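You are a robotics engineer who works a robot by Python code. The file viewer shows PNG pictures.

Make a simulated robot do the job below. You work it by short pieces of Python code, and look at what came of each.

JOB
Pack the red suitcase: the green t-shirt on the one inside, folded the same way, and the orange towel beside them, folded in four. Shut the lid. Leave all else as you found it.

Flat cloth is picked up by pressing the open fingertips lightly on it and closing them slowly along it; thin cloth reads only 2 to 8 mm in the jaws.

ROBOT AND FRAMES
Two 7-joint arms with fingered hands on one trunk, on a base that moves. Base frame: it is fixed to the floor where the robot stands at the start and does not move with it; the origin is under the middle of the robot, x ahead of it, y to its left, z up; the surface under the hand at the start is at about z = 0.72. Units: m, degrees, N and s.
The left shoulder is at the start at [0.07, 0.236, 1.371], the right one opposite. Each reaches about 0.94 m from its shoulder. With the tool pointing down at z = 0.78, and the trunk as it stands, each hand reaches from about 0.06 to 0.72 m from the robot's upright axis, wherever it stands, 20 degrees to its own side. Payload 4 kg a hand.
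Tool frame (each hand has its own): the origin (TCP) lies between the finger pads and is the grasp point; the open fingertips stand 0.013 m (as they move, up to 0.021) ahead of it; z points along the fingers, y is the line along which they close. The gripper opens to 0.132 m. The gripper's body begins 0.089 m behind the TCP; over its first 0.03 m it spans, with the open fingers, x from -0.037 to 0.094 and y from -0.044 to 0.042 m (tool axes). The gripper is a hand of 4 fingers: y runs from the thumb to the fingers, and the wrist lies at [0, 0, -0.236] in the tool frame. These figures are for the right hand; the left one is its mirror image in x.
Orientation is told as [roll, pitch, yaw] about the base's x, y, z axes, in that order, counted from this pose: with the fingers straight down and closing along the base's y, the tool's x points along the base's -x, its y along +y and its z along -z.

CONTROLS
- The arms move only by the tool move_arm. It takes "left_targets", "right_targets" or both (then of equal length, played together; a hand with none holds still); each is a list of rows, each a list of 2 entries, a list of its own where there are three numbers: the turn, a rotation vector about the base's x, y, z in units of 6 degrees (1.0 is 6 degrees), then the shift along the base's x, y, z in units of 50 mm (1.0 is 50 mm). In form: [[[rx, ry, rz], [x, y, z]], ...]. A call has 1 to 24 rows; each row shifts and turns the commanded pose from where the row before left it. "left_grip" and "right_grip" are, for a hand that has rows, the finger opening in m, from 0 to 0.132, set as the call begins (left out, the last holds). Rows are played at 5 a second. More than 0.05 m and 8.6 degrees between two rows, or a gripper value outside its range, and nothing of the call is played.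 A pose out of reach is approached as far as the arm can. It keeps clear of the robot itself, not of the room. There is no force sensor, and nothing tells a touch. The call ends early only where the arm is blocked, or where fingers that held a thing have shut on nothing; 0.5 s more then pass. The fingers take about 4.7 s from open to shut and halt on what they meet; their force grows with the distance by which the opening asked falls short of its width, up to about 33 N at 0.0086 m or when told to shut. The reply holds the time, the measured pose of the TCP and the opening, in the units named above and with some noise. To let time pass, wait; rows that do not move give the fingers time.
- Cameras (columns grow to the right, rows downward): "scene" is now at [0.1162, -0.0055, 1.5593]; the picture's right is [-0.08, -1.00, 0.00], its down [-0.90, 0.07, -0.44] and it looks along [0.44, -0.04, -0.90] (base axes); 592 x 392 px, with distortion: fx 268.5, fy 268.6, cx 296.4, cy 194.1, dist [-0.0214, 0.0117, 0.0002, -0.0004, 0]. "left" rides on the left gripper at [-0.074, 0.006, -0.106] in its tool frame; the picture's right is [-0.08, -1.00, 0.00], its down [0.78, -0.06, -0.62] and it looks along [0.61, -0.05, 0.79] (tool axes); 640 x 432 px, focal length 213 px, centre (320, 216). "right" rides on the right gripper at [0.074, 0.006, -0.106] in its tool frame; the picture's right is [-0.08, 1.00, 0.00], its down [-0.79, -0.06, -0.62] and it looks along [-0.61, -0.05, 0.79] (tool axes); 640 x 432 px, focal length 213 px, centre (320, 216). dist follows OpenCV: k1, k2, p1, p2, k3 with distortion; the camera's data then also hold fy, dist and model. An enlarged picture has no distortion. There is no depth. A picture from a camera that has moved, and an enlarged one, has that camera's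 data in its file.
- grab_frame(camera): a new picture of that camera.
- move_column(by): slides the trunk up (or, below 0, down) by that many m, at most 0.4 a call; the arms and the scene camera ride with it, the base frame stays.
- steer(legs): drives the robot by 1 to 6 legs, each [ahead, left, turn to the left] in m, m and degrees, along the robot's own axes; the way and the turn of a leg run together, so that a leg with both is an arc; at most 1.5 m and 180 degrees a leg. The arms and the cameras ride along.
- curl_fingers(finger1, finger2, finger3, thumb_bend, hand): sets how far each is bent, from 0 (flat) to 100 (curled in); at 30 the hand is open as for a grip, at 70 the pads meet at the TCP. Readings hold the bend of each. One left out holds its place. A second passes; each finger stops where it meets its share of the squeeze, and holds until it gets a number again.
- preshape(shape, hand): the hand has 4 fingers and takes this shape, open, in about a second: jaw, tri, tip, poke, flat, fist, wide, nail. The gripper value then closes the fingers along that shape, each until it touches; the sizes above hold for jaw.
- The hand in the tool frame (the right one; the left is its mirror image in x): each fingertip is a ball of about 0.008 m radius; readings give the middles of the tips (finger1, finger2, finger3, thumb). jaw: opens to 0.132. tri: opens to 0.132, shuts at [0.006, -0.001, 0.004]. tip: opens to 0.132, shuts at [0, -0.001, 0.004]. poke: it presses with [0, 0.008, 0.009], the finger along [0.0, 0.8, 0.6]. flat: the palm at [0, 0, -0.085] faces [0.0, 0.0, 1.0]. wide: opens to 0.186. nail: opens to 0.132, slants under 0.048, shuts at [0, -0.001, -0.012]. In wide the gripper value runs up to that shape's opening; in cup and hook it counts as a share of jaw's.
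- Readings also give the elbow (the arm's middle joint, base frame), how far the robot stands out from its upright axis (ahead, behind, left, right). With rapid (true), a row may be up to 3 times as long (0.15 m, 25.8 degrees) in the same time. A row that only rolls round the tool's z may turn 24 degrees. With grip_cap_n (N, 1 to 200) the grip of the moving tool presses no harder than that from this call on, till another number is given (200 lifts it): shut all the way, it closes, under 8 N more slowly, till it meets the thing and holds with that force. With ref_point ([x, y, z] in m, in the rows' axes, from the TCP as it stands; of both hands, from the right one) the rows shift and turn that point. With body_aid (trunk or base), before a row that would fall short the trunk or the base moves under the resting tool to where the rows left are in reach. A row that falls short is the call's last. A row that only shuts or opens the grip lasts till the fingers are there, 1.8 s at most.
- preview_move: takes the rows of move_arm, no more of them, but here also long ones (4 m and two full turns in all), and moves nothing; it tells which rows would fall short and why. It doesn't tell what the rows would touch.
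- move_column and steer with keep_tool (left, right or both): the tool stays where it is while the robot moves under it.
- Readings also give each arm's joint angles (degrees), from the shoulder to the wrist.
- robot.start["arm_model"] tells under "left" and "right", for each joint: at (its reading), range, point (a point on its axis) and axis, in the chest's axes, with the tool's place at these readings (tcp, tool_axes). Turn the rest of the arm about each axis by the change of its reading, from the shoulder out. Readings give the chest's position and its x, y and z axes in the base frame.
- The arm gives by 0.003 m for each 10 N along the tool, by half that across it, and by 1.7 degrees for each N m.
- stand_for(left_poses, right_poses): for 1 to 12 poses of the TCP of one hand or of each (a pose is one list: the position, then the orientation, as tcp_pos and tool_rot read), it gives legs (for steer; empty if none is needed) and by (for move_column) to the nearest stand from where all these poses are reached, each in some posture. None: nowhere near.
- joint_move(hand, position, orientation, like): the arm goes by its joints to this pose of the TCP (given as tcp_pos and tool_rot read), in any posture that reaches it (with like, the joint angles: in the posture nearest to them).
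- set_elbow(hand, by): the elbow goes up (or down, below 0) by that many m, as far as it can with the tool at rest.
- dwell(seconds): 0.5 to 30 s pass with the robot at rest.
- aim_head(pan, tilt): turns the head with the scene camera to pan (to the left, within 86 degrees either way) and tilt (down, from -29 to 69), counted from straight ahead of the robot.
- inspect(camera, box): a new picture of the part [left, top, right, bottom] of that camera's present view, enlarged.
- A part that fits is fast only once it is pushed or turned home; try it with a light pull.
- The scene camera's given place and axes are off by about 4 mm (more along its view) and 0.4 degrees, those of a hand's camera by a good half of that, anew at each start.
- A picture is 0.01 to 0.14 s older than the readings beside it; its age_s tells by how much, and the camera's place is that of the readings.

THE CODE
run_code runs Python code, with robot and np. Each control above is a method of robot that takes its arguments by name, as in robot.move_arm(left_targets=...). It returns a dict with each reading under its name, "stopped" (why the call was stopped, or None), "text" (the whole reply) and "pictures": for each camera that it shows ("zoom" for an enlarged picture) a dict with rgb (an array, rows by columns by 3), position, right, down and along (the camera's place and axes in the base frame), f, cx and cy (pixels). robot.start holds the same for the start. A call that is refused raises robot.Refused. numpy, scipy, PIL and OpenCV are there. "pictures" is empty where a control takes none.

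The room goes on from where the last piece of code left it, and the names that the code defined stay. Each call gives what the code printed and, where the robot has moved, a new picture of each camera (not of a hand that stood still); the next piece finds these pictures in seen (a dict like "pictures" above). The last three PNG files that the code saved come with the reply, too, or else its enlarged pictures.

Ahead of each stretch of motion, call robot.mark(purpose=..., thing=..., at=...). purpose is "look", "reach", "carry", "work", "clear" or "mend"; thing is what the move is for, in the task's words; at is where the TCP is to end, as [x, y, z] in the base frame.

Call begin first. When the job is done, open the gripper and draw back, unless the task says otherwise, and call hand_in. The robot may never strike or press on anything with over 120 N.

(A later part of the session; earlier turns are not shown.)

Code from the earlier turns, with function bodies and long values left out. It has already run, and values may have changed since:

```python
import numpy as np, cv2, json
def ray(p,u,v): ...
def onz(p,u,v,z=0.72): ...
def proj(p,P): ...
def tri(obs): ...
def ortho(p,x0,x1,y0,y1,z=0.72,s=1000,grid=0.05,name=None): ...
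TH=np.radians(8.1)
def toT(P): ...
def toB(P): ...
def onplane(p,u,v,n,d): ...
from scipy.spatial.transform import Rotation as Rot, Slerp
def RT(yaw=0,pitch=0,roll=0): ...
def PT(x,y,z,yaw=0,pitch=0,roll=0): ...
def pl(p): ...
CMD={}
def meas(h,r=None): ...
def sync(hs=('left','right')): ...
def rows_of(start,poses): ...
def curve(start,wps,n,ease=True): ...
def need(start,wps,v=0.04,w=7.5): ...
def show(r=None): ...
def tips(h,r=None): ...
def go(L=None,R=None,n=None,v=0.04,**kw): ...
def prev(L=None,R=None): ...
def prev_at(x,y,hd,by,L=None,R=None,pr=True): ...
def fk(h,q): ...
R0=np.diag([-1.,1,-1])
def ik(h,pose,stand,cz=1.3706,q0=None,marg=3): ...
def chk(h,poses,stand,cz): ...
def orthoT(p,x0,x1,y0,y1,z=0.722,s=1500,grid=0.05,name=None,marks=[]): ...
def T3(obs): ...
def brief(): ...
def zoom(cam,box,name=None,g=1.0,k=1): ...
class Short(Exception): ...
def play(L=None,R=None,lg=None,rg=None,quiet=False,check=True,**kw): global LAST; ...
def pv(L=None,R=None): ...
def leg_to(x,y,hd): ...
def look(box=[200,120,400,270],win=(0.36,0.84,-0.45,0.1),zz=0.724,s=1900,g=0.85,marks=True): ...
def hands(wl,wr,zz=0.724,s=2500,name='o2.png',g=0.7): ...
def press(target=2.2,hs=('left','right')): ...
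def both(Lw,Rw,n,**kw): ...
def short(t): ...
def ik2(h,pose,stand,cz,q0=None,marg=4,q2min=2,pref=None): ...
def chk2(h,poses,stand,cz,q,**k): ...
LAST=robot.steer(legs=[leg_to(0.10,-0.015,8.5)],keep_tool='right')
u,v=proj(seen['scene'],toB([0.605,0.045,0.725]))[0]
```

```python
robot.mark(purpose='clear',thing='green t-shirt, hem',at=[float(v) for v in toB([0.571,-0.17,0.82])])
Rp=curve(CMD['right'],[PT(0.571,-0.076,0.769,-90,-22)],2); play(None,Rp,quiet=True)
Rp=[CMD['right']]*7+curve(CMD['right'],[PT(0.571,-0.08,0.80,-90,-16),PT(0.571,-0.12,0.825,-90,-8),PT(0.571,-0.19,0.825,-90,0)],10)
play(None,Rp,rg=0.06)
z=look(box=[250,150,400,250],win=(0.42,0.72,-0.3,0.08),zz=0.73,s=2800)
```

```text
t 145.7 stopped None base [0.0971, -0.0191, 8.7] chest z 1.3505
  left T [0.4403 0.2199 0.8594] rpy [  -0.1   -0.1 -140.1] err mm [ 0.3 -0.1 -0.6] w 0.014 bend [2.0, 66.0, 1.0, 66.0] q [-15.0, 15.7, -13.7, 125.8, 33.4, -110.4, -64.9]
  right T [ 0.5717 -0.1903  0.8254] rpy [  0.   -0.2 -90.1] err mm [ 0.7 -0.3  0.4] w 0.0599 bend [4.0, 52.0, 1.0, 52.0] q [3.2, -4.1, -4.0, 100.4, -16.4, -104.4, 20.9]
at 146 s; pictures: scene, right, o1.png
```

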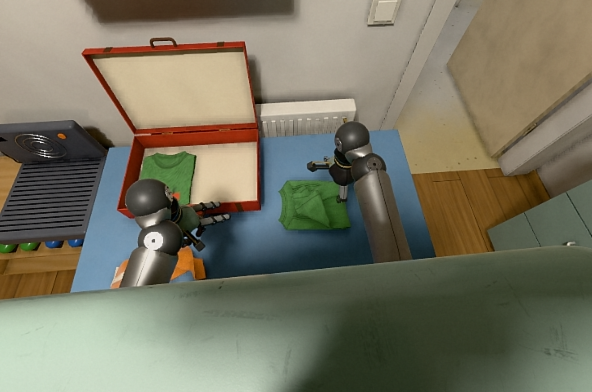

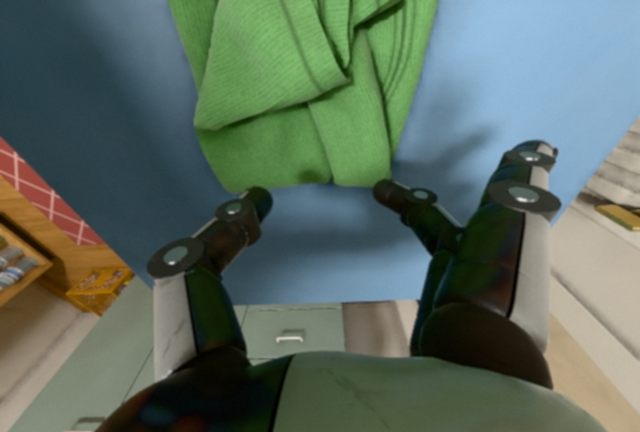

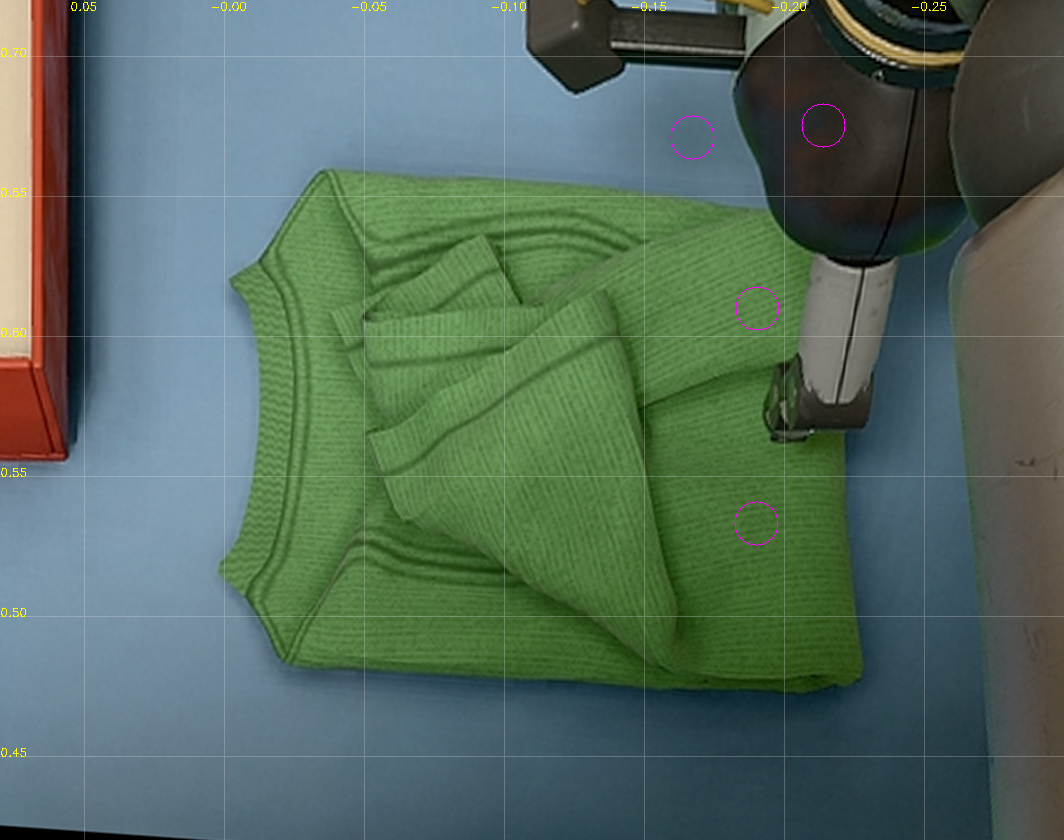

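```python
bx,by_,bh=LAST['robot x, y, heading']
print('twist',short(pv(None,[PT(0.565,-0.125,0.78,-90),PT(0.565,-0.125,0.742,-90),PT(0.53,-0.12,0.742,-45),PT(0.49,-0.115,0.742,0),PT(0.49,-0.15,0.8,0)])))
def PW(x,y,z,yaw,pitch=0,roll=0):
    "yaw first, then tilt about the table's axes (pitch<0: fingers point away from the robot)"
    return (toB([x,y,z]),Rot.from_euler('z',TH)*Rot.from_euler('y',pitch,degrees=True)*Rot.from_euler('x',roll,degrees=True)*Rot.from_euler('z',yaw,degrees=True))
for yl,yr in [(-90,-90),(-70,-70),(-60,-60),(-50,-50),(-110,-110),(-120,-120),(-180,-180),(0,0)]:
    Lq=[PW(0.5,0.05,0.84,yl),PW(0.585,-0.048,0.78,yl),PW(0.585,-0.048,0.738,yl),PW(0.5,-0.048,0.88,yl,-20),PW(0.5,0.0,1.03,yl,-45)]
    Rq=[PW(0.56,-0.2,0.82,yr),PW(0.585,-0.183,0.78,yr),PW(0.585,-0.183,0.738,yr),PW(0.5,-0.183,0.88,yr,-20),PW(0.5,-0.135,1.03,yr,-45)]
    print(yl,yr,short(pv(Lq,Rq)))
```

```text
twist ok
-90 -90 left row 2, 3 (row 2: the arm would meet the robot's body; short by 0.022 m and 0.0 deg ; right row 5 (row 5: joint 4 at its end ; short by 0.038 m and 6.0
-70 -70 left row 2, 3 (row 2: the arm would meet the robot's body; short by 0.024 m and 0.0 deg ; right row 5 (row 5: joint 4 at its end ; short by 0.039 m and 6.0
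-60 -60 left row 2, 3 (row 2: the arm would meet the robot's body; short by 0.024 m and 0.0 deg ; right row 5 (row 5: joint 4 at its end ; short by 0.037 m and 6.0
-50 -50 left row 2, 3 (row 2: the arm would meet the robot's body; short by 0.027 m and 0.0 deg ; right row 5 (row 5: joint 4 at its end ; short by 0.037 m and 6.0
-110 -110 left row 2, 3 (row 2: the arm would meet the robot's body; short by 0.021 m and 0.0 deg ; right row 5 (row 5: joint 4 at its end ; short by 0.038 m and 6.0
-120 -120 left row 2, 3 (row 2: the arm would meet the robot's body; short by 0.019 m and 0.0 deg ; right row 5 (row 5: joint 4 at its end ; short by 0.038 m and 6.0
-180 -180 left row 2, 3 (row 2: the arm would meet the robot's body; short by 0.016 m and 0.0 deg ; right row 5 (row 5: joint 4 at its end ; short by 0.04 m and 6.0 
0 0 left row 2 (row 2: the arm would meet the robot's body; short by 0.03 m and 0.0 degrees ; right row 5 (row 5: joint 4 at its end ; short by 0.037 m and 6.0
at 146 s; pictures: scene
```

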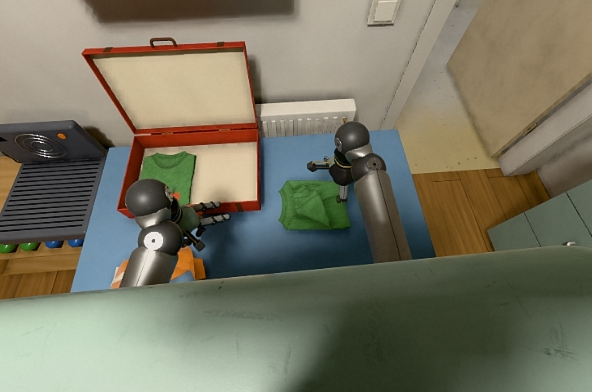

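```python
from scipy.spatial import cKDTree
def boxpts(x,y,z,st=0.008):
    g=np.meshgrid(*[np.linspace(a,b,max(2,int((b-a)/st)+1)) for a,b in (x,y,z)]); return np.stack([a.ravel() for a in g],1)
def handpts(h,opening=0.03,shape='tip'):
    P=[boxpts((-0.038,0.038),(-0.044,0.044),(-0.14,-0.085)),boxpts((0.03,0.094),(-0.012,0.024),(-0.125,-0.089)),boxpts((-0.035,0.035),(-0.035,0.035),(-0.2,-0.14))]
    u=np.random.RandomState(0).randn(400,3); P.append(u/np.linalg.norm(u,axis=1)[:,None]*0.052+[0,0,-0.236])
    def finger(x,pts):
        pts=np.array(pts); o=[]
        for a,b in zip(pts[:-1],pts[1:]):
            for t in np.linspace(0,1,6):
                c=a+(b-a)*t; o.append(u[:40]/np.linalg.norm(u[:40],axis=1)[:,None]*(0.009 if c[1]>-0.005 else 0.012)+[x,c[0],c[1]])
        return np.vstack(o)
    w=opening/2+0.008
    F=[(w,0.005),(w+0.018,-0.013),(0.036+0.75*(w-0.008),-0.038),(0.033,-0.088)]
    P+=[finger(0,F),finger(0,[(-a,b) for a,b in F])]
    for x in (-0.023,0.023): P.append(finger(x,F if shape=='jaw' else [(0.102,-0.012),(0.09,-0.033),(0.07,-0.055),(0.033,-0.088)]))
    if shape!='jaw' and opening<0.012:
        for x in (-0.023,0.023): P.append(finger(x,[(0.078,0.004),(0.075,-0.02),(0.065,-0.048),(0.033,-0.088)]))
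    P=np.vstack(P)
    if h=='left': P[:,0]*=-1
    return P
def world(h,pose,**k):
    M=Rot.from_euler('z',-TH).as_matrix()@pose[1].as_matrix()@R0
    return handpts(h,**k)@M.T+toT(pose[0])
def gap(a,b,**k): return cKDTree(world('left',a,**k)).query(world('right',b,**k))[0].min()
CASE=np.vstack([boxpts((0.558,0.567),(0.055,0.488),(0.72,0.793),0.004),boxpts((0.835,0.844),(0.055,0.488),(0.72,0.793),0.004),boxpts((0.558,0.844),(0.055,0.063),(0.72,0.793),0.004),boxpts((0.558,0.844),(0.48,0.488),(0.72,0.793),0.004)])
lid=boxpts((0,0.025),(0.055,0.488),(0,0.282),0.006); a=np.radians(9.6)
lid=np.c_[0.845+lid[:,0]*np.cos(a)+lid[:,2]*np.sin(a),lid[:,1],0.795-lid[:,0]*np.sin(a)+lid[:,2]*np.cos(a)]
CT=cKDTree(np.vstack([CASE,lid]))
def cgap(h,p,**k): return CT.query(world(h,p,**k))[0].min()
def PH(x,y,z,yaw,tilt=0,pitch=0,roll=0):
    "yaw, tilt about the hand's closing axis, then pitch about the table's Y"
    return (toB([x,y,z]),Rot.from_euler('z',TH)*Rot.from_euler('y',pitch,degrees=True)*Rot.from_euler('xyz',[roll,tilt,yaw],degrees=True))
for yw in (-90,-100,-110,-120):
    for t in (10,15,20):
        a=PH(0.513,-0.008,0.738,yw,-t); b=PH(0.513,-0.142,0.738,yw,t)
        print(yw,t,'gap',round(gap(a,b),3),'case',round(cgap('left',a),3),short(pv([PH(0.48,0.05,0.83,yw,-t/2),PH(0.513,-0.008,0.78,yw,-t),a,PH(0.47,-0.008,0.85,yw,-t,-15)],[PH(0.5,-0.13,0.82,-45),PH(0.513,-0.142,0.78,yw,t),b,PH(0.47,-0.142,0.85,yw,t,-15)])))
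```

```text
-90 10 gap 0.001 case 0.018 left row 3 (row 3: the arm would meet the robot's body; short by 0.034 m and 0.0 degree ; right row 3 (row 3: the arm would meet the robot's body; short by 0.009 m and 0.0 degre
-90 15 gap 0.002 case 0.012 left row 2, 3, 4 (row 2: the arm would meet the robot's body; short by 0.017 m and 1.0  ; right row 3, 4 (row 3: the arm would meet the robot's body; short by 0.032 m and 0.0 de
-90 20 gap 0.018 case 0.006 left row 2, 3, 4 (row 2: the arm would meet the robot's body; short by 0.035 m and 4.0  ; right row 3, 4 (row 3: the arm would meet the robot's body; short by 0.041 m and 0.0 de
-100 10 gap 0.004 case 0.027 left row 3 (row 3: the arm would meet the robot's body; short by 0.034 m and 0.0 degree
-100 15 gap 0.004 case 0.02 left row 2, 3, 4 (row 2: the arm would meet the robot's body; short by 0.016 m and 1.0  ; right row 3, 4 (row 3: the arm would meet the robot's body; short by 0.042 m and 0.0 de
-100 20 gap 0.017 case 0.013 left row 2, 3, 4 (row 2: the arm would meet the robot's body; short by 0.033 m and 4.0  ; right row 2, 3, 4 (row 2: the arm would meet the robot's body; short by 0.004 m and 6.0
-110 10 gap 0.01 case 0.031 left row 3 (row 3: the arm would meet the robot's body; short by 0.033 m and 0.0 degree
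-110 15 gap 0.01 case 0.023 left row 2, 3, 4 (row 2: the arm would meet the robot's body; short by 0.014 m and 1.0  ; right row 3, 4 (row 3: the arm would meet the robot's body; short by 0.043 m and 3.0 de
-110 20 gap 0.014 case 0.015 left row 2, 3, 4 (row 2: the arm would meet the robot's body; short by 0.03 m and 4.0 d ; right row 2, 3, 4 (row 2: the arm would meet the robot's body; short by 0.007 m and 11.
-120 10 gap 0.018 case 0.033 left row 3 (row 3: the arm would meet the robot's body; short by 0.03 m and 0.0 degrees
-120 15 gap 0.031 case 0.025 left row 2, 3, 4 (row 2: the arm would meet the robot's body; short by 0.013 m and 1.0  ; right row 2, 3, 4 (row 2: the arm would meet the robot's body; short by 0.005 m and 8.0
-120 20 gap 0.031 case 0.017 left row 2, 3, 4 (row 2: the arm would meet the robot's body; short by 0.027 m and 3.0  ; right row 2, 3, 4 (row 2: the arm would meet the robot's body; short by 0.01 m and 18.0
at 146 s; pictures: scene
```

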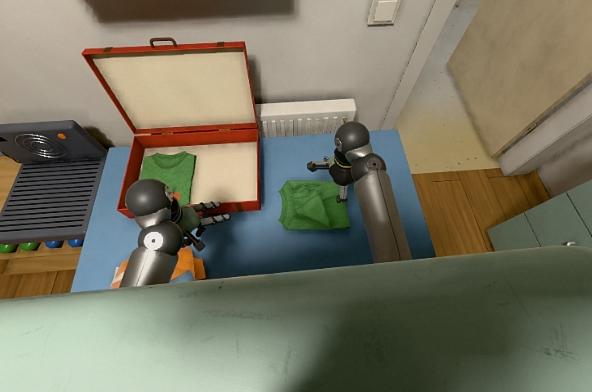

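```python
for yw in (-120,-130,-140,-150):
    a=PH(0.513,-0.008,0.738,yw); b=PH(0.513,-0.146,0.738,yw)
    a2=PH(0.63,0.443,0.778,yw,0,-25); b2=PH(0.63,0.305,0.778,yw,0,-25)
    print(yw,'gap',round(gap(a,b),3),round(gap(a,b,opening=0.005),3),'case',round(cgap('left',a,opening=0.04),3),'end',round(cgap('left',a2),3),round(cgap('right',b2),3))
yw=-132
def pair(x,yc,z,pitch=0,d=0.138): return PH(x,yc+d/2,z,yw,0,pitch),PH(x,yc-d/2,z,yw,0,pitch)
seq=[pair(0.513,-0.077,0.79),pair(0.513,-0.077,0.738),pair(0.49,-0.077,0.85,-12),pair(0.50,-0.077,0.95,-28),pair(0.56,-0.06,1.03,-45)]
Lq=[PH(0.48,0.08,0.83,-135)]+[s[0] for s in seq]; Rq=[PH(0.45,-0.1,0.80,0)]+[s[1] for s in seq]
for by in (0,0.05,0.1): print(by,short(prev_at(bx,by_,bh,by,Lq,Rq,pr=False)))
for cz in (1.35,1.45):
    print(cz); chk2('left',Lq,(bx,by_,bh),cz,LAST['left_joint angles'],q2min=-2); chk2('right',Rq,(bx,by_,bh),cz,LAST['right_joint angles'],q2min=-2)
```

```text
-120 gap 0.005 0.005 case 0.049 end 0.001 0.002
-130 gap 0.018 0.018 case 0.049 end 0.001 0.005
-140 gap 0.021 0.021 case 0.048 end 0.001 0.011
-150 gap 0.016 0.016 case 0.044 end 0.001 0.016
0 ok
0.05 ok
0.1 ok
1.35
   [0.48 0.08 0.83] [  -1.   11.  -36.  111.   32. -107.  -40.] 0.0 0.0 elbow [ 0.09  0.29 -0.34]
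   [ 0.513 -0.008  0.79 ] [  6.   1. -42.  93.  33. -99. -34.] 0.0 0.0 elbow [ 0.13  0.22 -0.34]
   [ 0.513 -0.008  0.738] [  3.  -2. -34.  86.  12. -90. -20.] 0.0 0.0 elbow [ 0.11  0.21 -0.34]
   [ 0.49  -0.008  0.85 ] [  4.  12. -49. 113.  12. -99.  -5.] 0.0 0.0 elbow [ 0.11  0.28 -0.34]
   [ 0.5   -0.008  0.95 ] [  16.   21.  -60.  128.   -1. -103.   21.] 0.0 0.0 elbow [ 0.17  0.34 -0.32]
   [0.56  0.009 1.03 ] [  28.   27.  -61.  133.  -15. -102.   37.] 0.0 0.0 elbow [ 0.23  0.37 -0.28]
   [ 0.45 -0.1   0.8 ] [ -11.   -2.  -19.  109.  -29. -101.  -43.] 0.0 0.0 elbow [ 0.03 -0.21 -0.35]
   [ 0.513 -0.146  0.79 ] [ -1.   5. -27. 102.  23. -99.  46.] 0.0 0.0 elbow [ 0.09 -0.25 -0.35]
   [ 0.513 -0.146  0.738] [ -3.   1. -23.  94.  22. -91.  44.] 0.0 0.0 elbow [ 0.08 -0.23 -0.35]
   [ 0.49  -0.146  0.85 ] [ -3.  20. -42. 120.  34. -97.  54.] 0.0 0.0 elbow [ 0.08 -0.33 -0.33]
   [ 0.5   -0.146  0.95 ] [  9.  36. -56. 137.  21. -97.  84.] 0.0 0.0 elbow [ 0.13 -0.42 -0.29]
   [ 0.56  -0.129  1.03 ] [ 27.  40. -64. 139.   1. -96. 111.] 0.0 0.0 elbow [ 0.21 -0.44 -0.24]
1.45
   [0.48 0.08 0.83] [ -5.   2. -29.  95.  36. -89. -52.] 0.0 0.0 elbow [ 0.06  0.24 -0.35]
   [ 0.513 -0.008  0.79 ] [  4.  -2. -31.  77.  -4. -82.  -7.] 0.0 0.0 elbow [ 0.12  0.21 -0.34]
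   [ 0.513 -0.008  0.738] [  8.  -2. -33.  65.  -9. -73.  -1.] 0.0 0.0 elbow [ 0.14  0.21 -0.34]
   [ 0.49  -0.008  0.85 ] [  4.  12. -44.  97. -28. -82.  31.] 0.0 0.0 elbow [ 0.12  0.29 -0.34]
   [ 0.5   -0.008  0.95 ] [ 17.  25. -64. 116. -24. -88.  48.] 0.0 0.0 elbow [ 0.18  0.36 -0.31]
   [0.56  0.009 1.03 ] [ 41.  31. -82. 122. -30. -90.  71.] 0.0 0.0 elbow [ 0.28  0.39 -0.23]
   [ 0.45 -0.1   0.8 ] [ -2.   7. -27.  90. -48. -82. -15.] 0.0 0.0 elbow [ 0.08 -0.27 -0.35]
   [ 0.513 -0.146  0.79 ] [ -3.  -1. -19.  85.  12. -83.  50.] 0.0 0.0 elbow [ 0.08 -0.22 -0.35]
   [ 0.513 -0.146  0.738] [ -1.  -2. -18.  74.   7. -74.  53.] 0.0 0.0 elbow [ 0.09 -0.21 -0.35]
   [ 0.49  -0.146  0.85 ] [-11.  11. -31. 105.  19. -80.  56.] 0.0 0.0 elbow [ 0.03 -0.28 -0.34]
   [ 0.5   -0.146  0.95 ] [  6.  32. -66. 122.  58. -80.  55.] 0.0 0.0 elbow [ 0.11 -0.39 -0.31]
   [ 0.56  -0.129  1.03 ] [ -2.  13. -53. 124.  80. -60.  11.] 0.0 0.0 elbow [ 0.07 -0.29 -0.34]
at 146 s; pictures: scene
```

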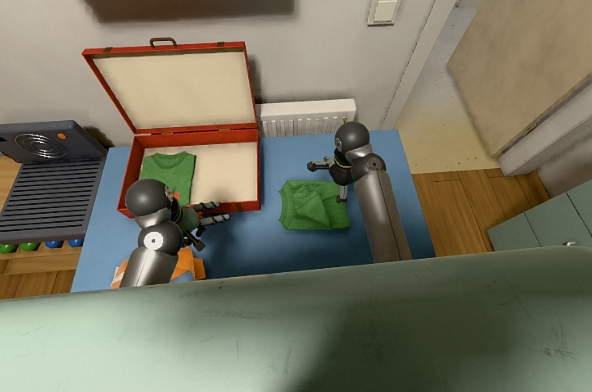

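```python
robot.mark(purpose='work',thing='folded green t-shirt: turn it so the fold lies across',at=[float(v) for v in toB([0.43,-0.077,0.745])])
LAST=robot.preshape(shape='jaw',hand='right')
go(R=[PT(0.563,-0.135,0.79,-90),PT(0.563,-0.125,0.752,-90)],rg=0.112,n=9,quiet=True); brief()
go(R=[PT(0.563,-0.125,0.744,-90)],n=2,quiet=True); brief()
press(2.6,('right',))
```

```text
148.8  | l cmd z 0.8600 dz -0.6 tipz [-10.    4.4 -12.1   3.4] tipy [ 99.4  13.9 101.4 -17. ] w 0.0140 | r cmd z 0.7520 dz 0.2 tipz [5.9 6.3 4.8 2.6] tipy [ 64.5  63.4  64.1 -66.1] w 0.1118
150.1  | l cmd z 0.8600 dz -0.6 tipz [-10.    4.4 -12.1   3.4] tipy [ 99.4  13.9 101.4 -17. ] w 0.0140 | r cmd z 0.7440 dz -0.1 tipz [5.9 6.3 4.8 2.6] tipy [ 64.5  63.4  64.1 -66.1] w 0.1118
151.1  | l cmd z 0.8600 dz -0.6 tipz [-10.    4.4 -12.1   3.4] tipy [ 99.4  13.9 101.4 -17. ] w 0.0140 | r cmd z 0.7410 dz 1.2 tipz [5.9 6.  4.8 3.2] tipy [ 64.5  64.4  64.1 -66. ] w 0.1127
152.3  | l cmd z 0.8600 dz -0.6 tipz [-10.    4.4 -12.1   3.4] tipy [ 99.4  13.9 101.4 -17. ] w 0.0140 | r cmd z 0.7391 dz 1.4 tipz [5.9 6.  4.8 3. ] tipy [ 64.5  64.4  64.1 -66.6] w 0.1121
at 153 s; pictures: scene, right
```

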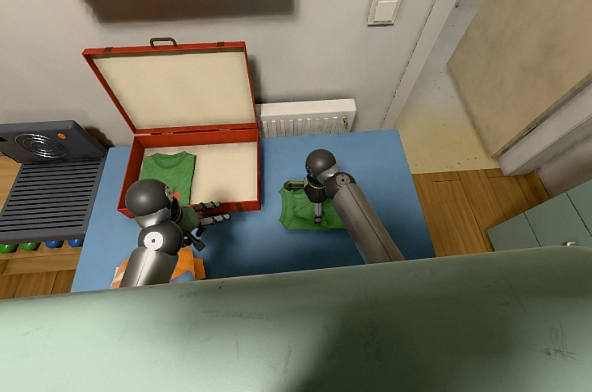

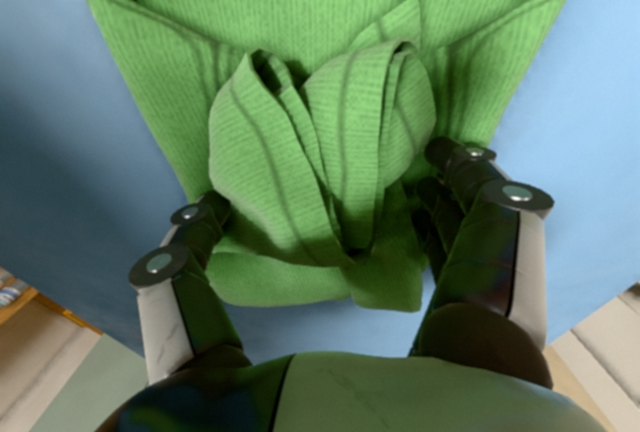

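```python
go(R=[PT(0.56,-0.124,0.7378,-87),PT(0.505,-0.104,0.7378,-47)],n=10,quiet=True); brief()
z=look(box=[230,150,400,270],win=(0.36,0.72,-0.3,0.08),zz=0.73,s=2400)
```

```text
155.7  | l cmd z 0.8600 dz -0.6 tipz [-10.    4.4 -12.1   3.4] tipy [ 99.4  13.9 101.4 -17. ] w 0.0140 | r cmd z 0.7378 dz 1.9 tipz [5.1 4.8 4.8 4.2] tipy [ 64.8  64.2  64.1 -65.4] w 0.1123
at 156 s; pictures: scene, right, o1.png
```

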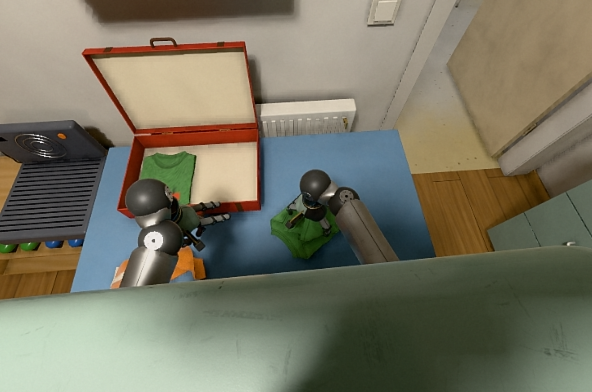

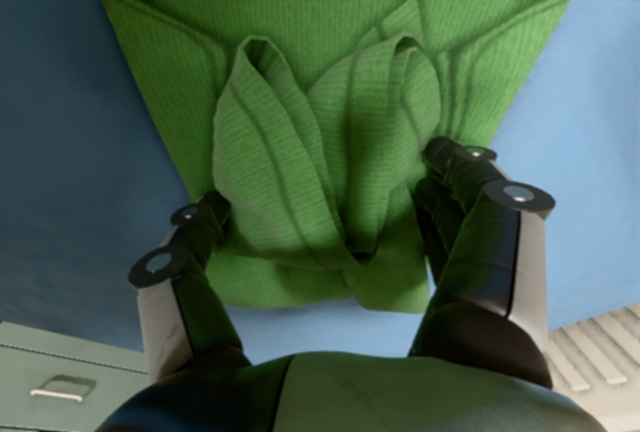

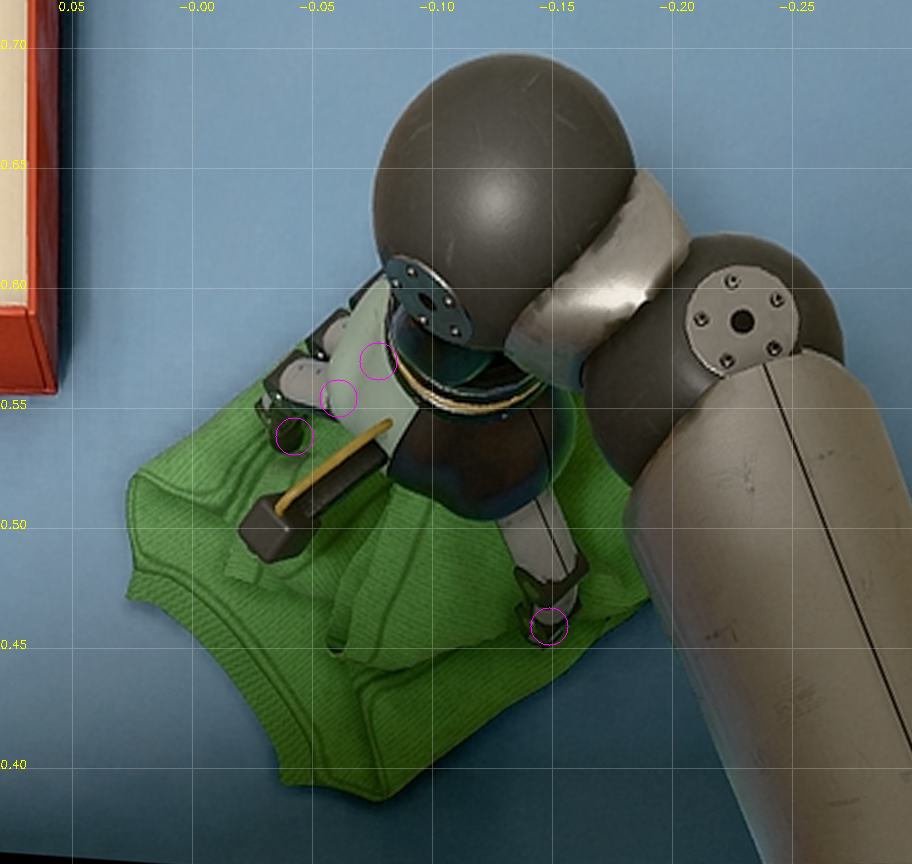

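```python
go(R=[PT(0.437,-0.078,0.7378,4)],n=11,quiet=True); brief()
robot.mark(purpose='reach',thing='folded green t-shirt, both corners of the fold',at=[float(v) for v in toB([0.515,-0.146,0.738])])
go(R=[PT(0.438,-0.079,0.775,4),PT(0.46,-0.11,0.81,-10),PT(0.50,-0.17,0.815,-50)],n=11,quiet=True)
LAST=robot.preshape(shape='tip',hand='right')
z=look(box=[230,150,400,290],win=(0.32,0.68,-0.28,0.1),zz=0.73,s=2400)
```

```text
159.0  | l cmd z 0.8600 dz -0.6 tipz [-10.    4.4 -12.1   3.4] tipy [ 99.4  13.9 101.4 -17. ] w 0.0140 | r cmd z 0.7378 dz 1.4 tipz [5.1 4.8 4.8 3. ] tipy [ 64.8  64.2  64.1 -66.3] w 0.1120
at 164 s; pictures: scene, right, o1.png
```

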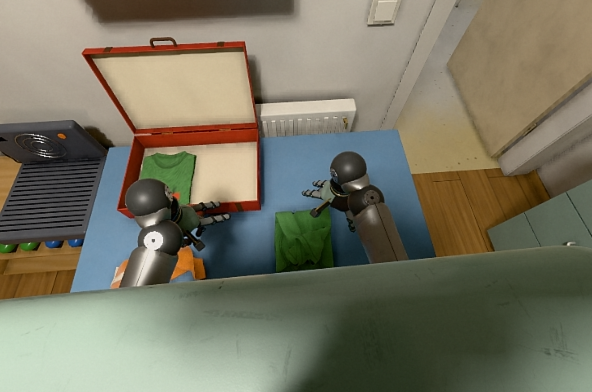

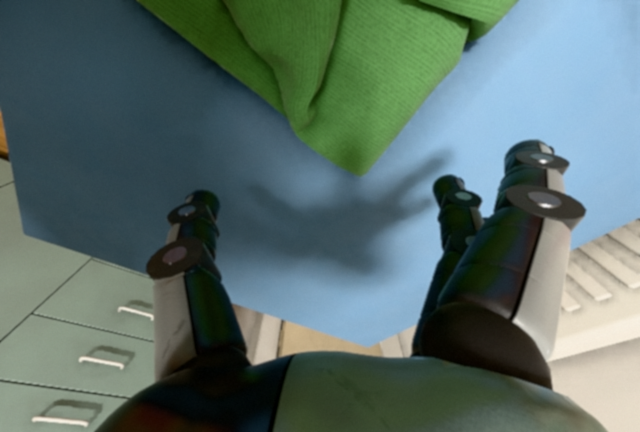

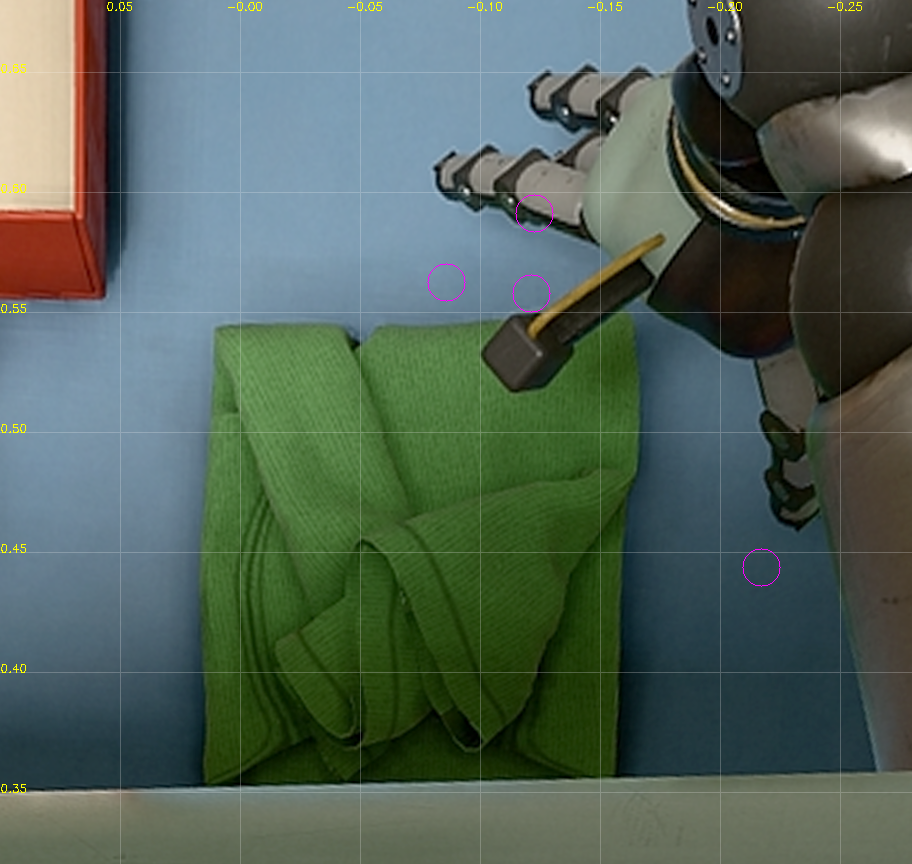

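```python
for yw in (-130,-138,-146):
    for t in (0,6,10):
        a=PH(0.522,-0.015,0.738,yw,-t); b=PH(0.513,-0.140,0.738,yw,t)
        print(yw,t,'gap',round(gap(a,b),3),round(gap(a,b,opening=0.005),3),'case',round(cgap('left',a,opening=0.04),3),short(pv([PH(0.48,0.08,0.83,yw,-t/2),PH(0.52,-0.01,0.78,yw,-t),a,PH(0.49,-0.015,0.85,yw,-t,-15),PH(0.56,0.01,1.03,yw,-t,-45)],[PH(0.51,-0.17,0.80,-100),PH(0.513,-0.146,0.78,yw,t),b,PH(0.48,-0.14,0.85,yw,t,-15),PH(0.55,-0.115,1.03,yw,t,-45)])))
```

```text
-130 0 gap 0.007 0.007 case 0.049 ok
-130 6 gap 0.006 0.006 case 0.04 ok
-130 10 gap 0.008 0.008 case 0.033 left row 3 (row 3: the arm would meet the robot's body; short by 0.036 m and 0.0 degree
-138 0 gap 0.014 0.014 case 0.047 ok
-138 6 gap 0.019 0.019 case 0.037 ok
-138 10 gap 0.019 0.019 case 0.031 left row 3 (row 3: the arm would meet the robot's body; short by 0.034 m and 0.0 degree
-146 0 gap 0.01 0.01 case 0.043 ok
-146 6 gap 0.022 0.022 case 0.034 ok
-146 10 gap 0.031 0.031 case 0.028 left row 3 (row 3: the arm would meet the robot's body; short by 0.032 m and 0.0 degree
at 164 s; pictures: scene
```

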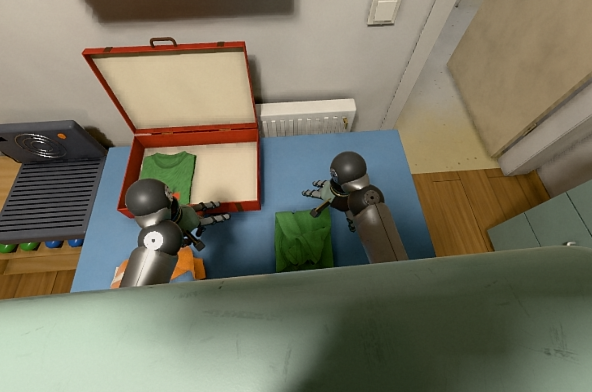

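```python
YW=-143
both([PH(0.45,0.17,0.85,-141),PH(0.47,0.09,0.83,-142,-3),PH(0.505,0.01,0.80,YW,-5),PH(0.521,-0.012,0.77,YW,-6,0,1.5)],[PH(0.505,-0.175,0.81,-75,1),PH(0.51,-0.172,0.80,-105,3),PH(0.514,-0.16,0.785,-132,5),PH(0.517,-0.147,0.77,YW,6,0,1.5)],20,lg=0.038,rg=0.038)
hands((0.50,-0.03),(0.50,-0.13),zz=0.732)
```

```text
t 168.0 stopped None base [0.0971, -0.0191, 8.7] chest z 1.3497
  left T [ 0.5214 -0.0124  0.7697] rpy [   1.1   -6.  -143.2] err mm [ 0.4 -0.3 -0.3] w 0.0376 bend [2.0, 59.0, 1.0, 59.0] q [4.0, -5.7, -30.9, 88.5, 27.0, -96.9, -49.3]
  right T [ 0.5173 -0.1469  0.7696] rpy [   1.4    5.8 -142.9] err mm [ 0.2  0.1 -0.4] w 0.0376 bend [1.0, 58.0, 1.0, 58.0] q [-6.4, 3.0, -24.1, 102.9, 27.4, -89.7, 50.5]
at 169 s; pictures: scene, right, left, o2.png
```

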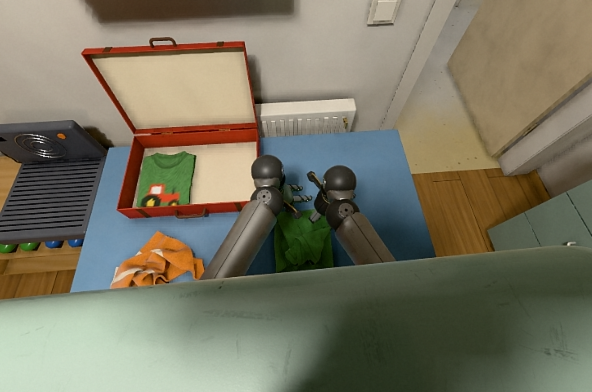

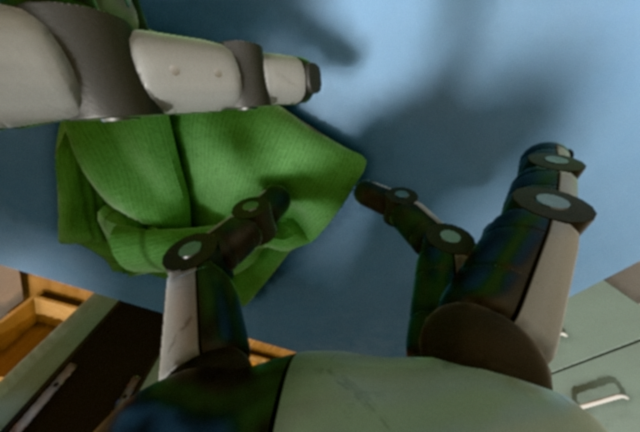

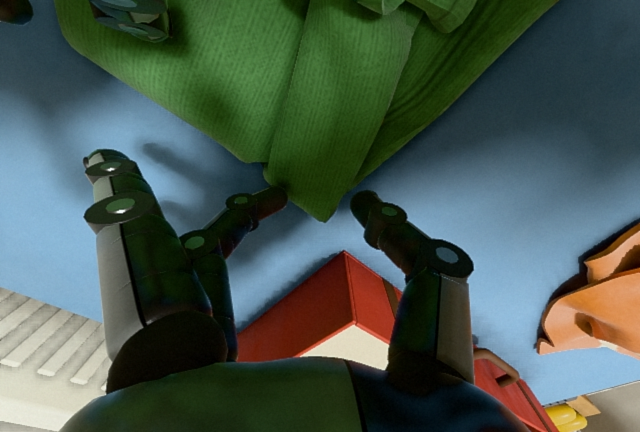

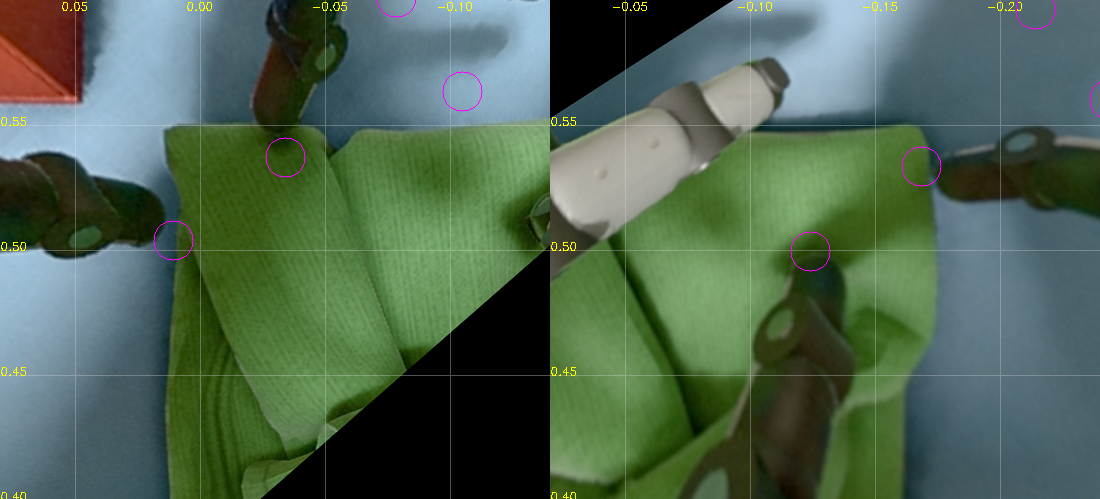

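```python
go(L=[PH(0.526,-0.015,0.752,YW,-6,0,1.5),PH(0.527,-0.015,0.7355,YW,-6,0,1.5)],R=[PH(0.523,-0.145,0.752,YW,6,0,1.5),PH(0.524,-0.145,0.7365,YW,6,0,1.5)],n=6,quiet=True); brief()
press(2.4)
robot.mark(purpose='carry',thing='folded green t-shirt onto the shirt in the suitcase',at=[float(v) for v in toB([0.63,0.44,0.79])])
Rp=[(CMD['right'][0]+toB([-0.002,0.004,0])*min(1,(i+1)/6),CMD['right'][1]) for i in range(8)]
play([CMD['left']]*8,Rp,lg=0.0,rg=0.0,grip_cap_n=14,quiet=True); brief(); show()
zoom('left',[220,90,460,250],'a.png',0.65,1.4); zoom('right',[200,90,440,250],'b.png',0.65,1.4);
```

```text
172.3  | l cmd z 0.7355 dz 1.9 tipz [-10.    4.1 -12.1   3.6] tipy [ 99.4  26.9 101.4 -29.1] w 0.0382 | r cmd z 0.7365 dz 5.1 tipz [-11.8   4.5 -12.4   3.2] tipy [101.6  26.8 103.5 -28. ] w 0.0385
176.7  | l cmd z 0.7355 dz 2.2 tipz [3.5 5.1 3.7 4. ] tipy [78.3 13.5 78.4 -9.5] w 0.0045 | r cmd z 0.7365 dz 4.5 tipz [4.  2.3 4.2 2.2] tipy [ 78.7  -3.5  77.9 -23.7] w 0.0113
t 176.7 stopped None base [0.0971, -0.0191, 8.7] chest z 1.3499
  left T [ 0.5282 -0.0164  0.7377] rpy [   1.6   -5.8 -143.2] err mm [ 1.3 -1.2  2.2] w 0.0045 bend [27.0, 67.0, 27.0, 70.0] q [3.6, -8.1, -25.4, 82.5, 13.2, -90.6, -41.0]
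  right T [ 0.5234 -0.1414  0.741 ] rpy [   1.     6.  -142.9] err mm [ 1.4 -0.2  4.5] w 0.0113 bend [26.0, 75.0, 27.0, 60.0] q [-6.2, -0.8, -20.9, 96.7, 25.8, -84.6, 48.3]
at 177 s; pictures: scene, right, left, a.png, b.png
```

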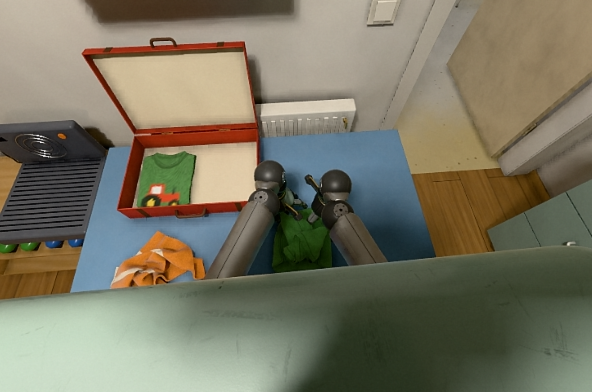

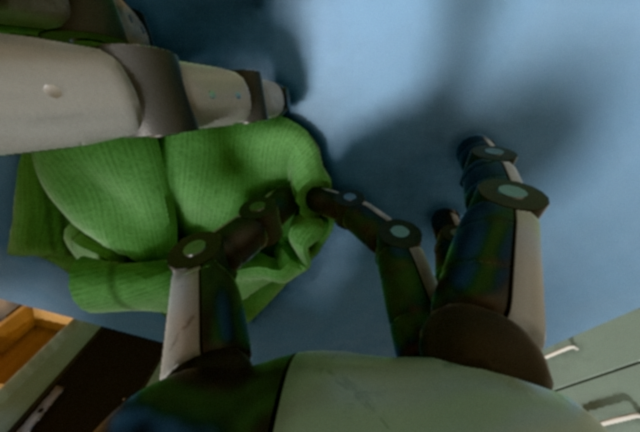

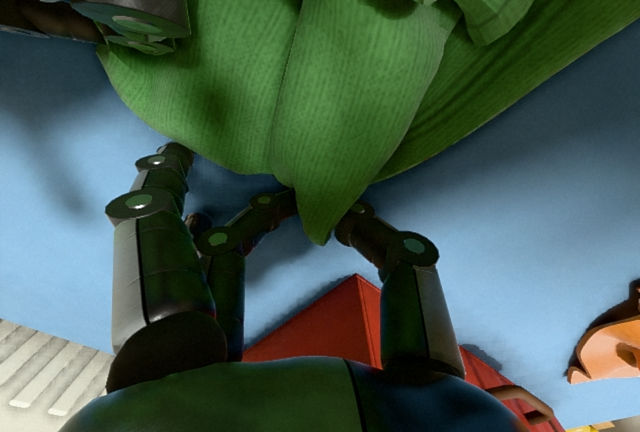

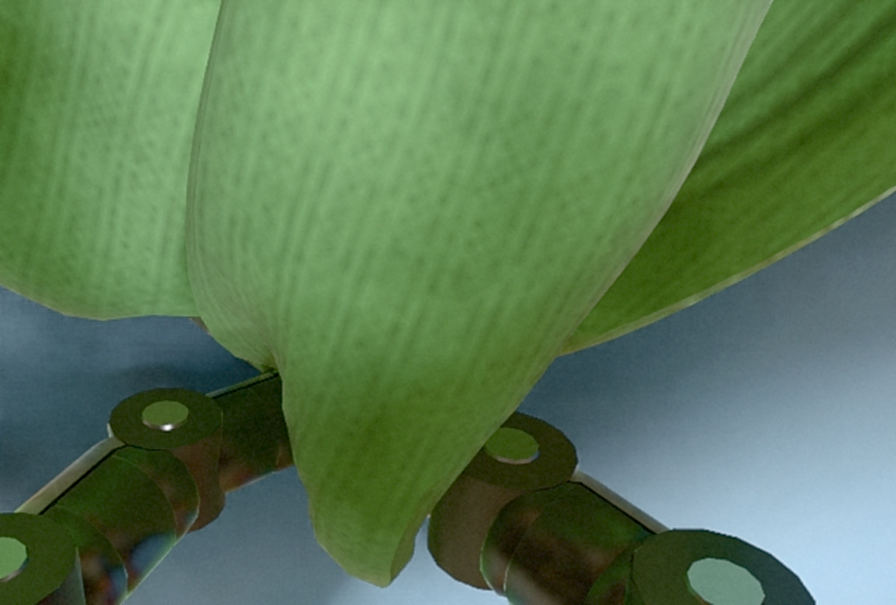

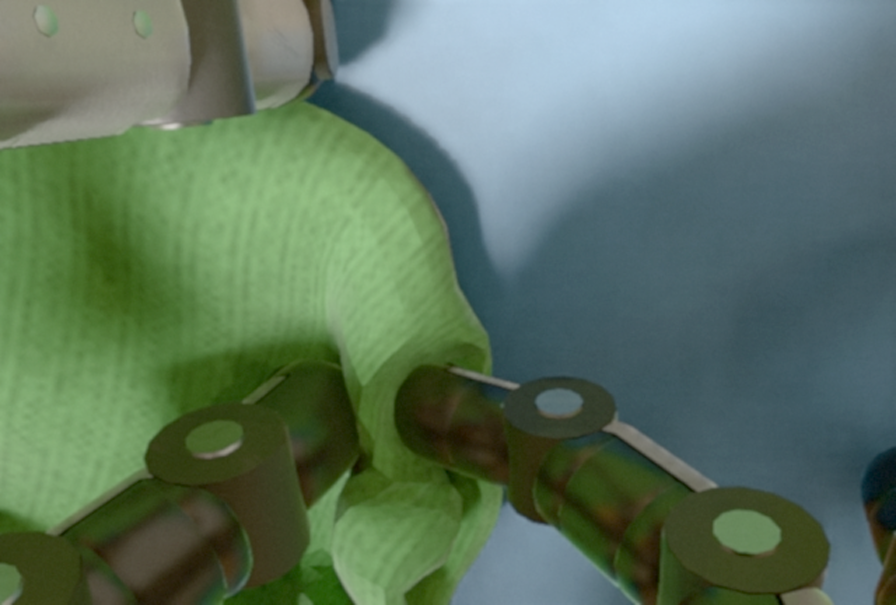

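```python
def pair(x,yc,z,pitch=0,d=0.127,t=6): return PH(x+0.002,yc+d/2,z,YW,-t,pitch),PH(x-0.002,yc-d/2,z,YW,t,pitch)
def pgo(seq,n,**k): return both([s[0] for s in seq],[s[1] for s in seq],n,**k)
pgo([pair(0.518,-0.078,0.77,-2),pair(0.50,-0.078,0.81,-8),pair(0.485,-0.078,0.86,-16)],11)
z=zoom('scene',[240,150,380,290],'c.png',0.75,1.7)
```

```text
t 179.4 stopped None base [0.0971, -0.0191, 8.7] chest z 1.3501
  left T [ 0.4876 -0.0152  0.8605] rpy [   9.4    6.9 -143. ] err mm [ 0.7 -0.6  0.5] w 0.0038 bend [27.0, 67.0, 27.0, 70.0] q [1.9, 10.5, -47.3, 115.2, 16.7, -99.0, -22.2]
  right T [ 0.4842 -0.1426  0.8595] rpy [   9.7   18.4 -141. ] err mm [ 1.4 -0.9 -0.5] w 0.009 bend [27.0, 75.0, 27.0, 61.0] q [-8.7, 23.8, -43.1, 126.4, 34.9, -86.4, 66.7]
at 180 s; pictures: scene, right, left, c.png
```

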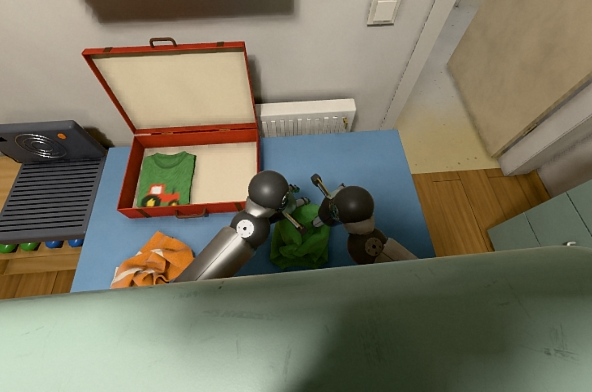

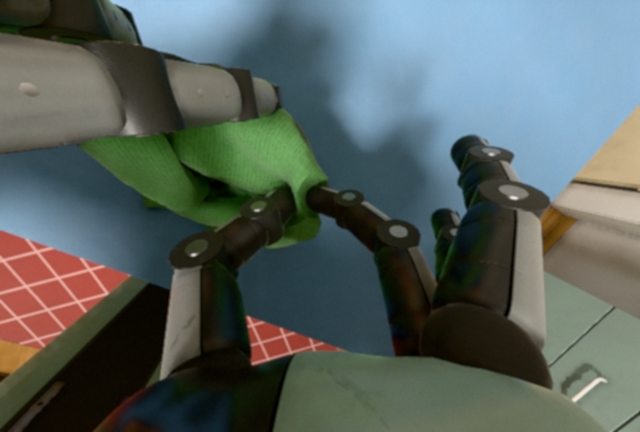

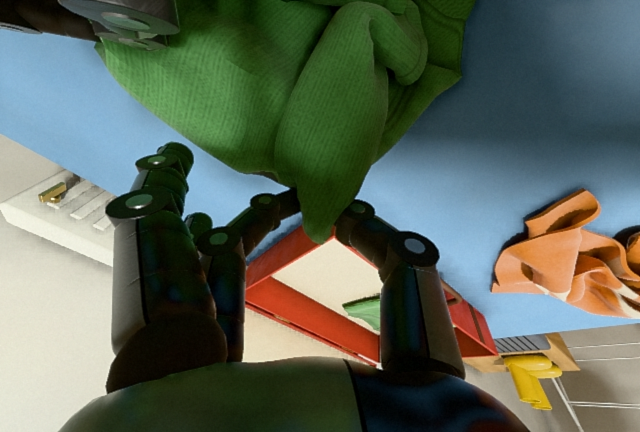

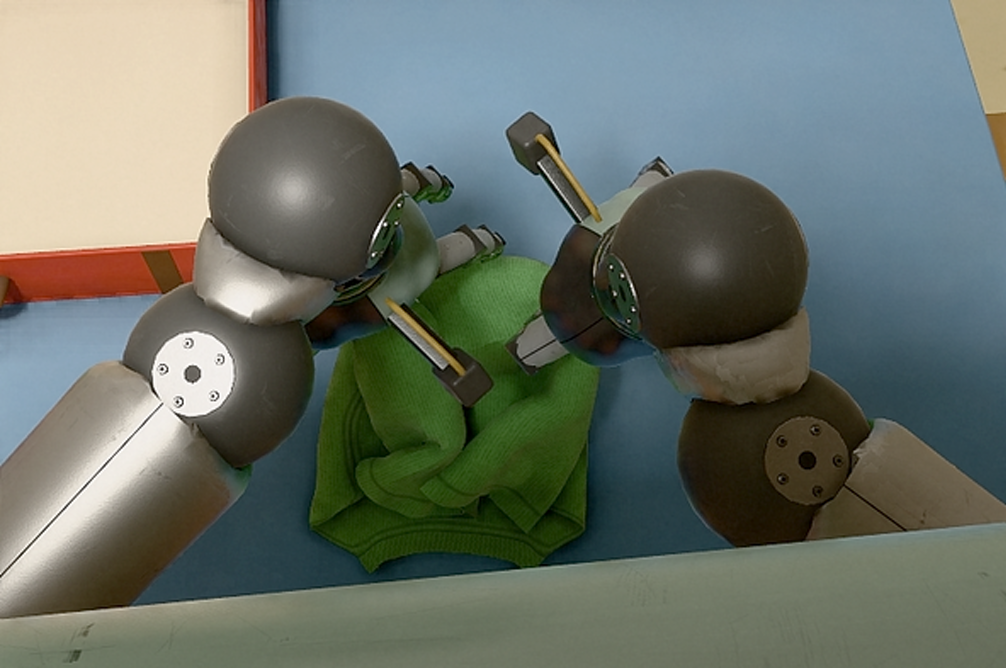

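```python
seq=[pair(0.70,0.374,1.03,-42),pair(0.775,0.374,0.985,-42),pair(0.73,0.374,0.92,-38),pair(0.665,0.374,0.85,-32),pair(0.635,0.374,0.795,-22)]
for X,Y,H in [(0.10,0.15,18),(0.10,0.12,25),(0.08,0.20,10),(0.12,0.24,0),(0.0,0.30,5),(-0.04,0.37,0),(0.12,0.10,30)]:
    p=toB([X,Y,0])
    for by in (0.03,0.10):
        print((X,Y,H),by,short(prev_at(p[0],p[1],H+8.1,by,[s[0] for s in seq],[s[1] for s in seq],pr=False)))
print([ (round(cgap('left',s[0],opening=0.005),3),round(cgap('right',s[1],opening=0.005),3)) for s in seq])
```

```text
(0.1, 0.15, 18) 0.03 left row 1, 2, 3, 4, 5 (row 1: the arm would meet the robot's body; short by 0.058 m an
(0.1, 0.15, 18) 0.1 ok
(0.1, 0.12, 25) 0.03 left row 1, 2, 3, 4 (row 1: the arm would meet the robot's body; short by 0.101 m and 1 ; right row 4 (row 4: the arm would meet the other arm; short by 0.061 m and 4.0 degrees;
(0.1, 0.12, 25) 0.1 ok
(0.08, 0.2, 10) 0.03 ok
(0.08, 0.2, 10) 0.1 ok
(0.12, 0.24, 0) 0.03 ok
(0.12, 0.24, 0) 0.1 ok
(0.0, 0.3, 5) 0.03 ok
(0.0, 0.3, 5) 0.1 ok
(-0.04, 0.37, 0) 0.03 ok
(-0.04, 0.37, 0) 0.1 ok
(0.12, 0.1, 30) 0.03 left row 1, 2, 3, 4 (row 1: the arm would meet the robot's body; short by 0.116 m and 1 ; right row 3 (row 3: the arm would meet the other arm; short by 0.006 m and 0.0 degrees;
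(0.12, 0.1, 30) 0.1 ok
[(np.float64(0.127), np.float64(0.134)), (np.float64(0.045), np.float64(0.052)), (np.float64(0.074), np.float64(0.082)), (np.float64(0.049), np.float64(0.082)), (np.float64(0.009), np.float64(0.028))]
at 180 s; pictures: scene
```

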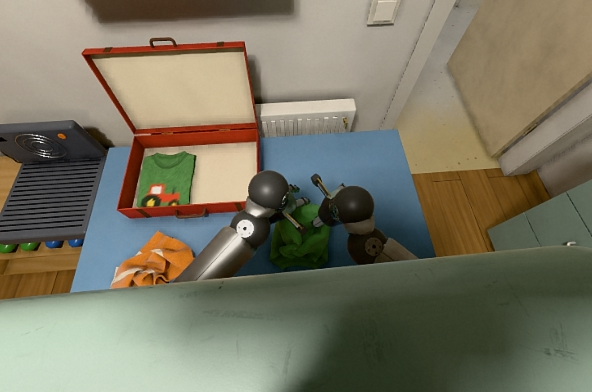

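```python
pgo([pair(0.485,-0.07,0.895,-26),pair(0.51,-0.055,0.925,-38)],8,quiet=True)
LAST=robot.move_column(by=0.10); sync(); show()
z=zoom('scene',[230,130,390,290],'c.png',0.75,1.7)
```

```text
t 184.0 stopped None base [0.0971, -0.0191, 8.7] chest z 1.4497
  left T [0.5137 0.0082 1.0238] rpy [  23.8   23.8 -139.2] err mm [0. 0. 0.] w 0.0034 bend [27.0, 66.0, 27.0, 70.0] q [23.4, 32.4, -73.6, 128.4, 10.9, -90.9, 11.5]
  right T [ 0.5097 -0.1189  1.0244] rpy [  26.6   34.4 -133.2] err mm [0. 0. 0.] w 0.0058 bend [27.0, 74.0, 27.0, 62.0] q [66.9, 38.2, -126.0, 133.7, 20.1, -86.4, 150.9]
at 185 s; pictures: scene, right, left, c.png
```

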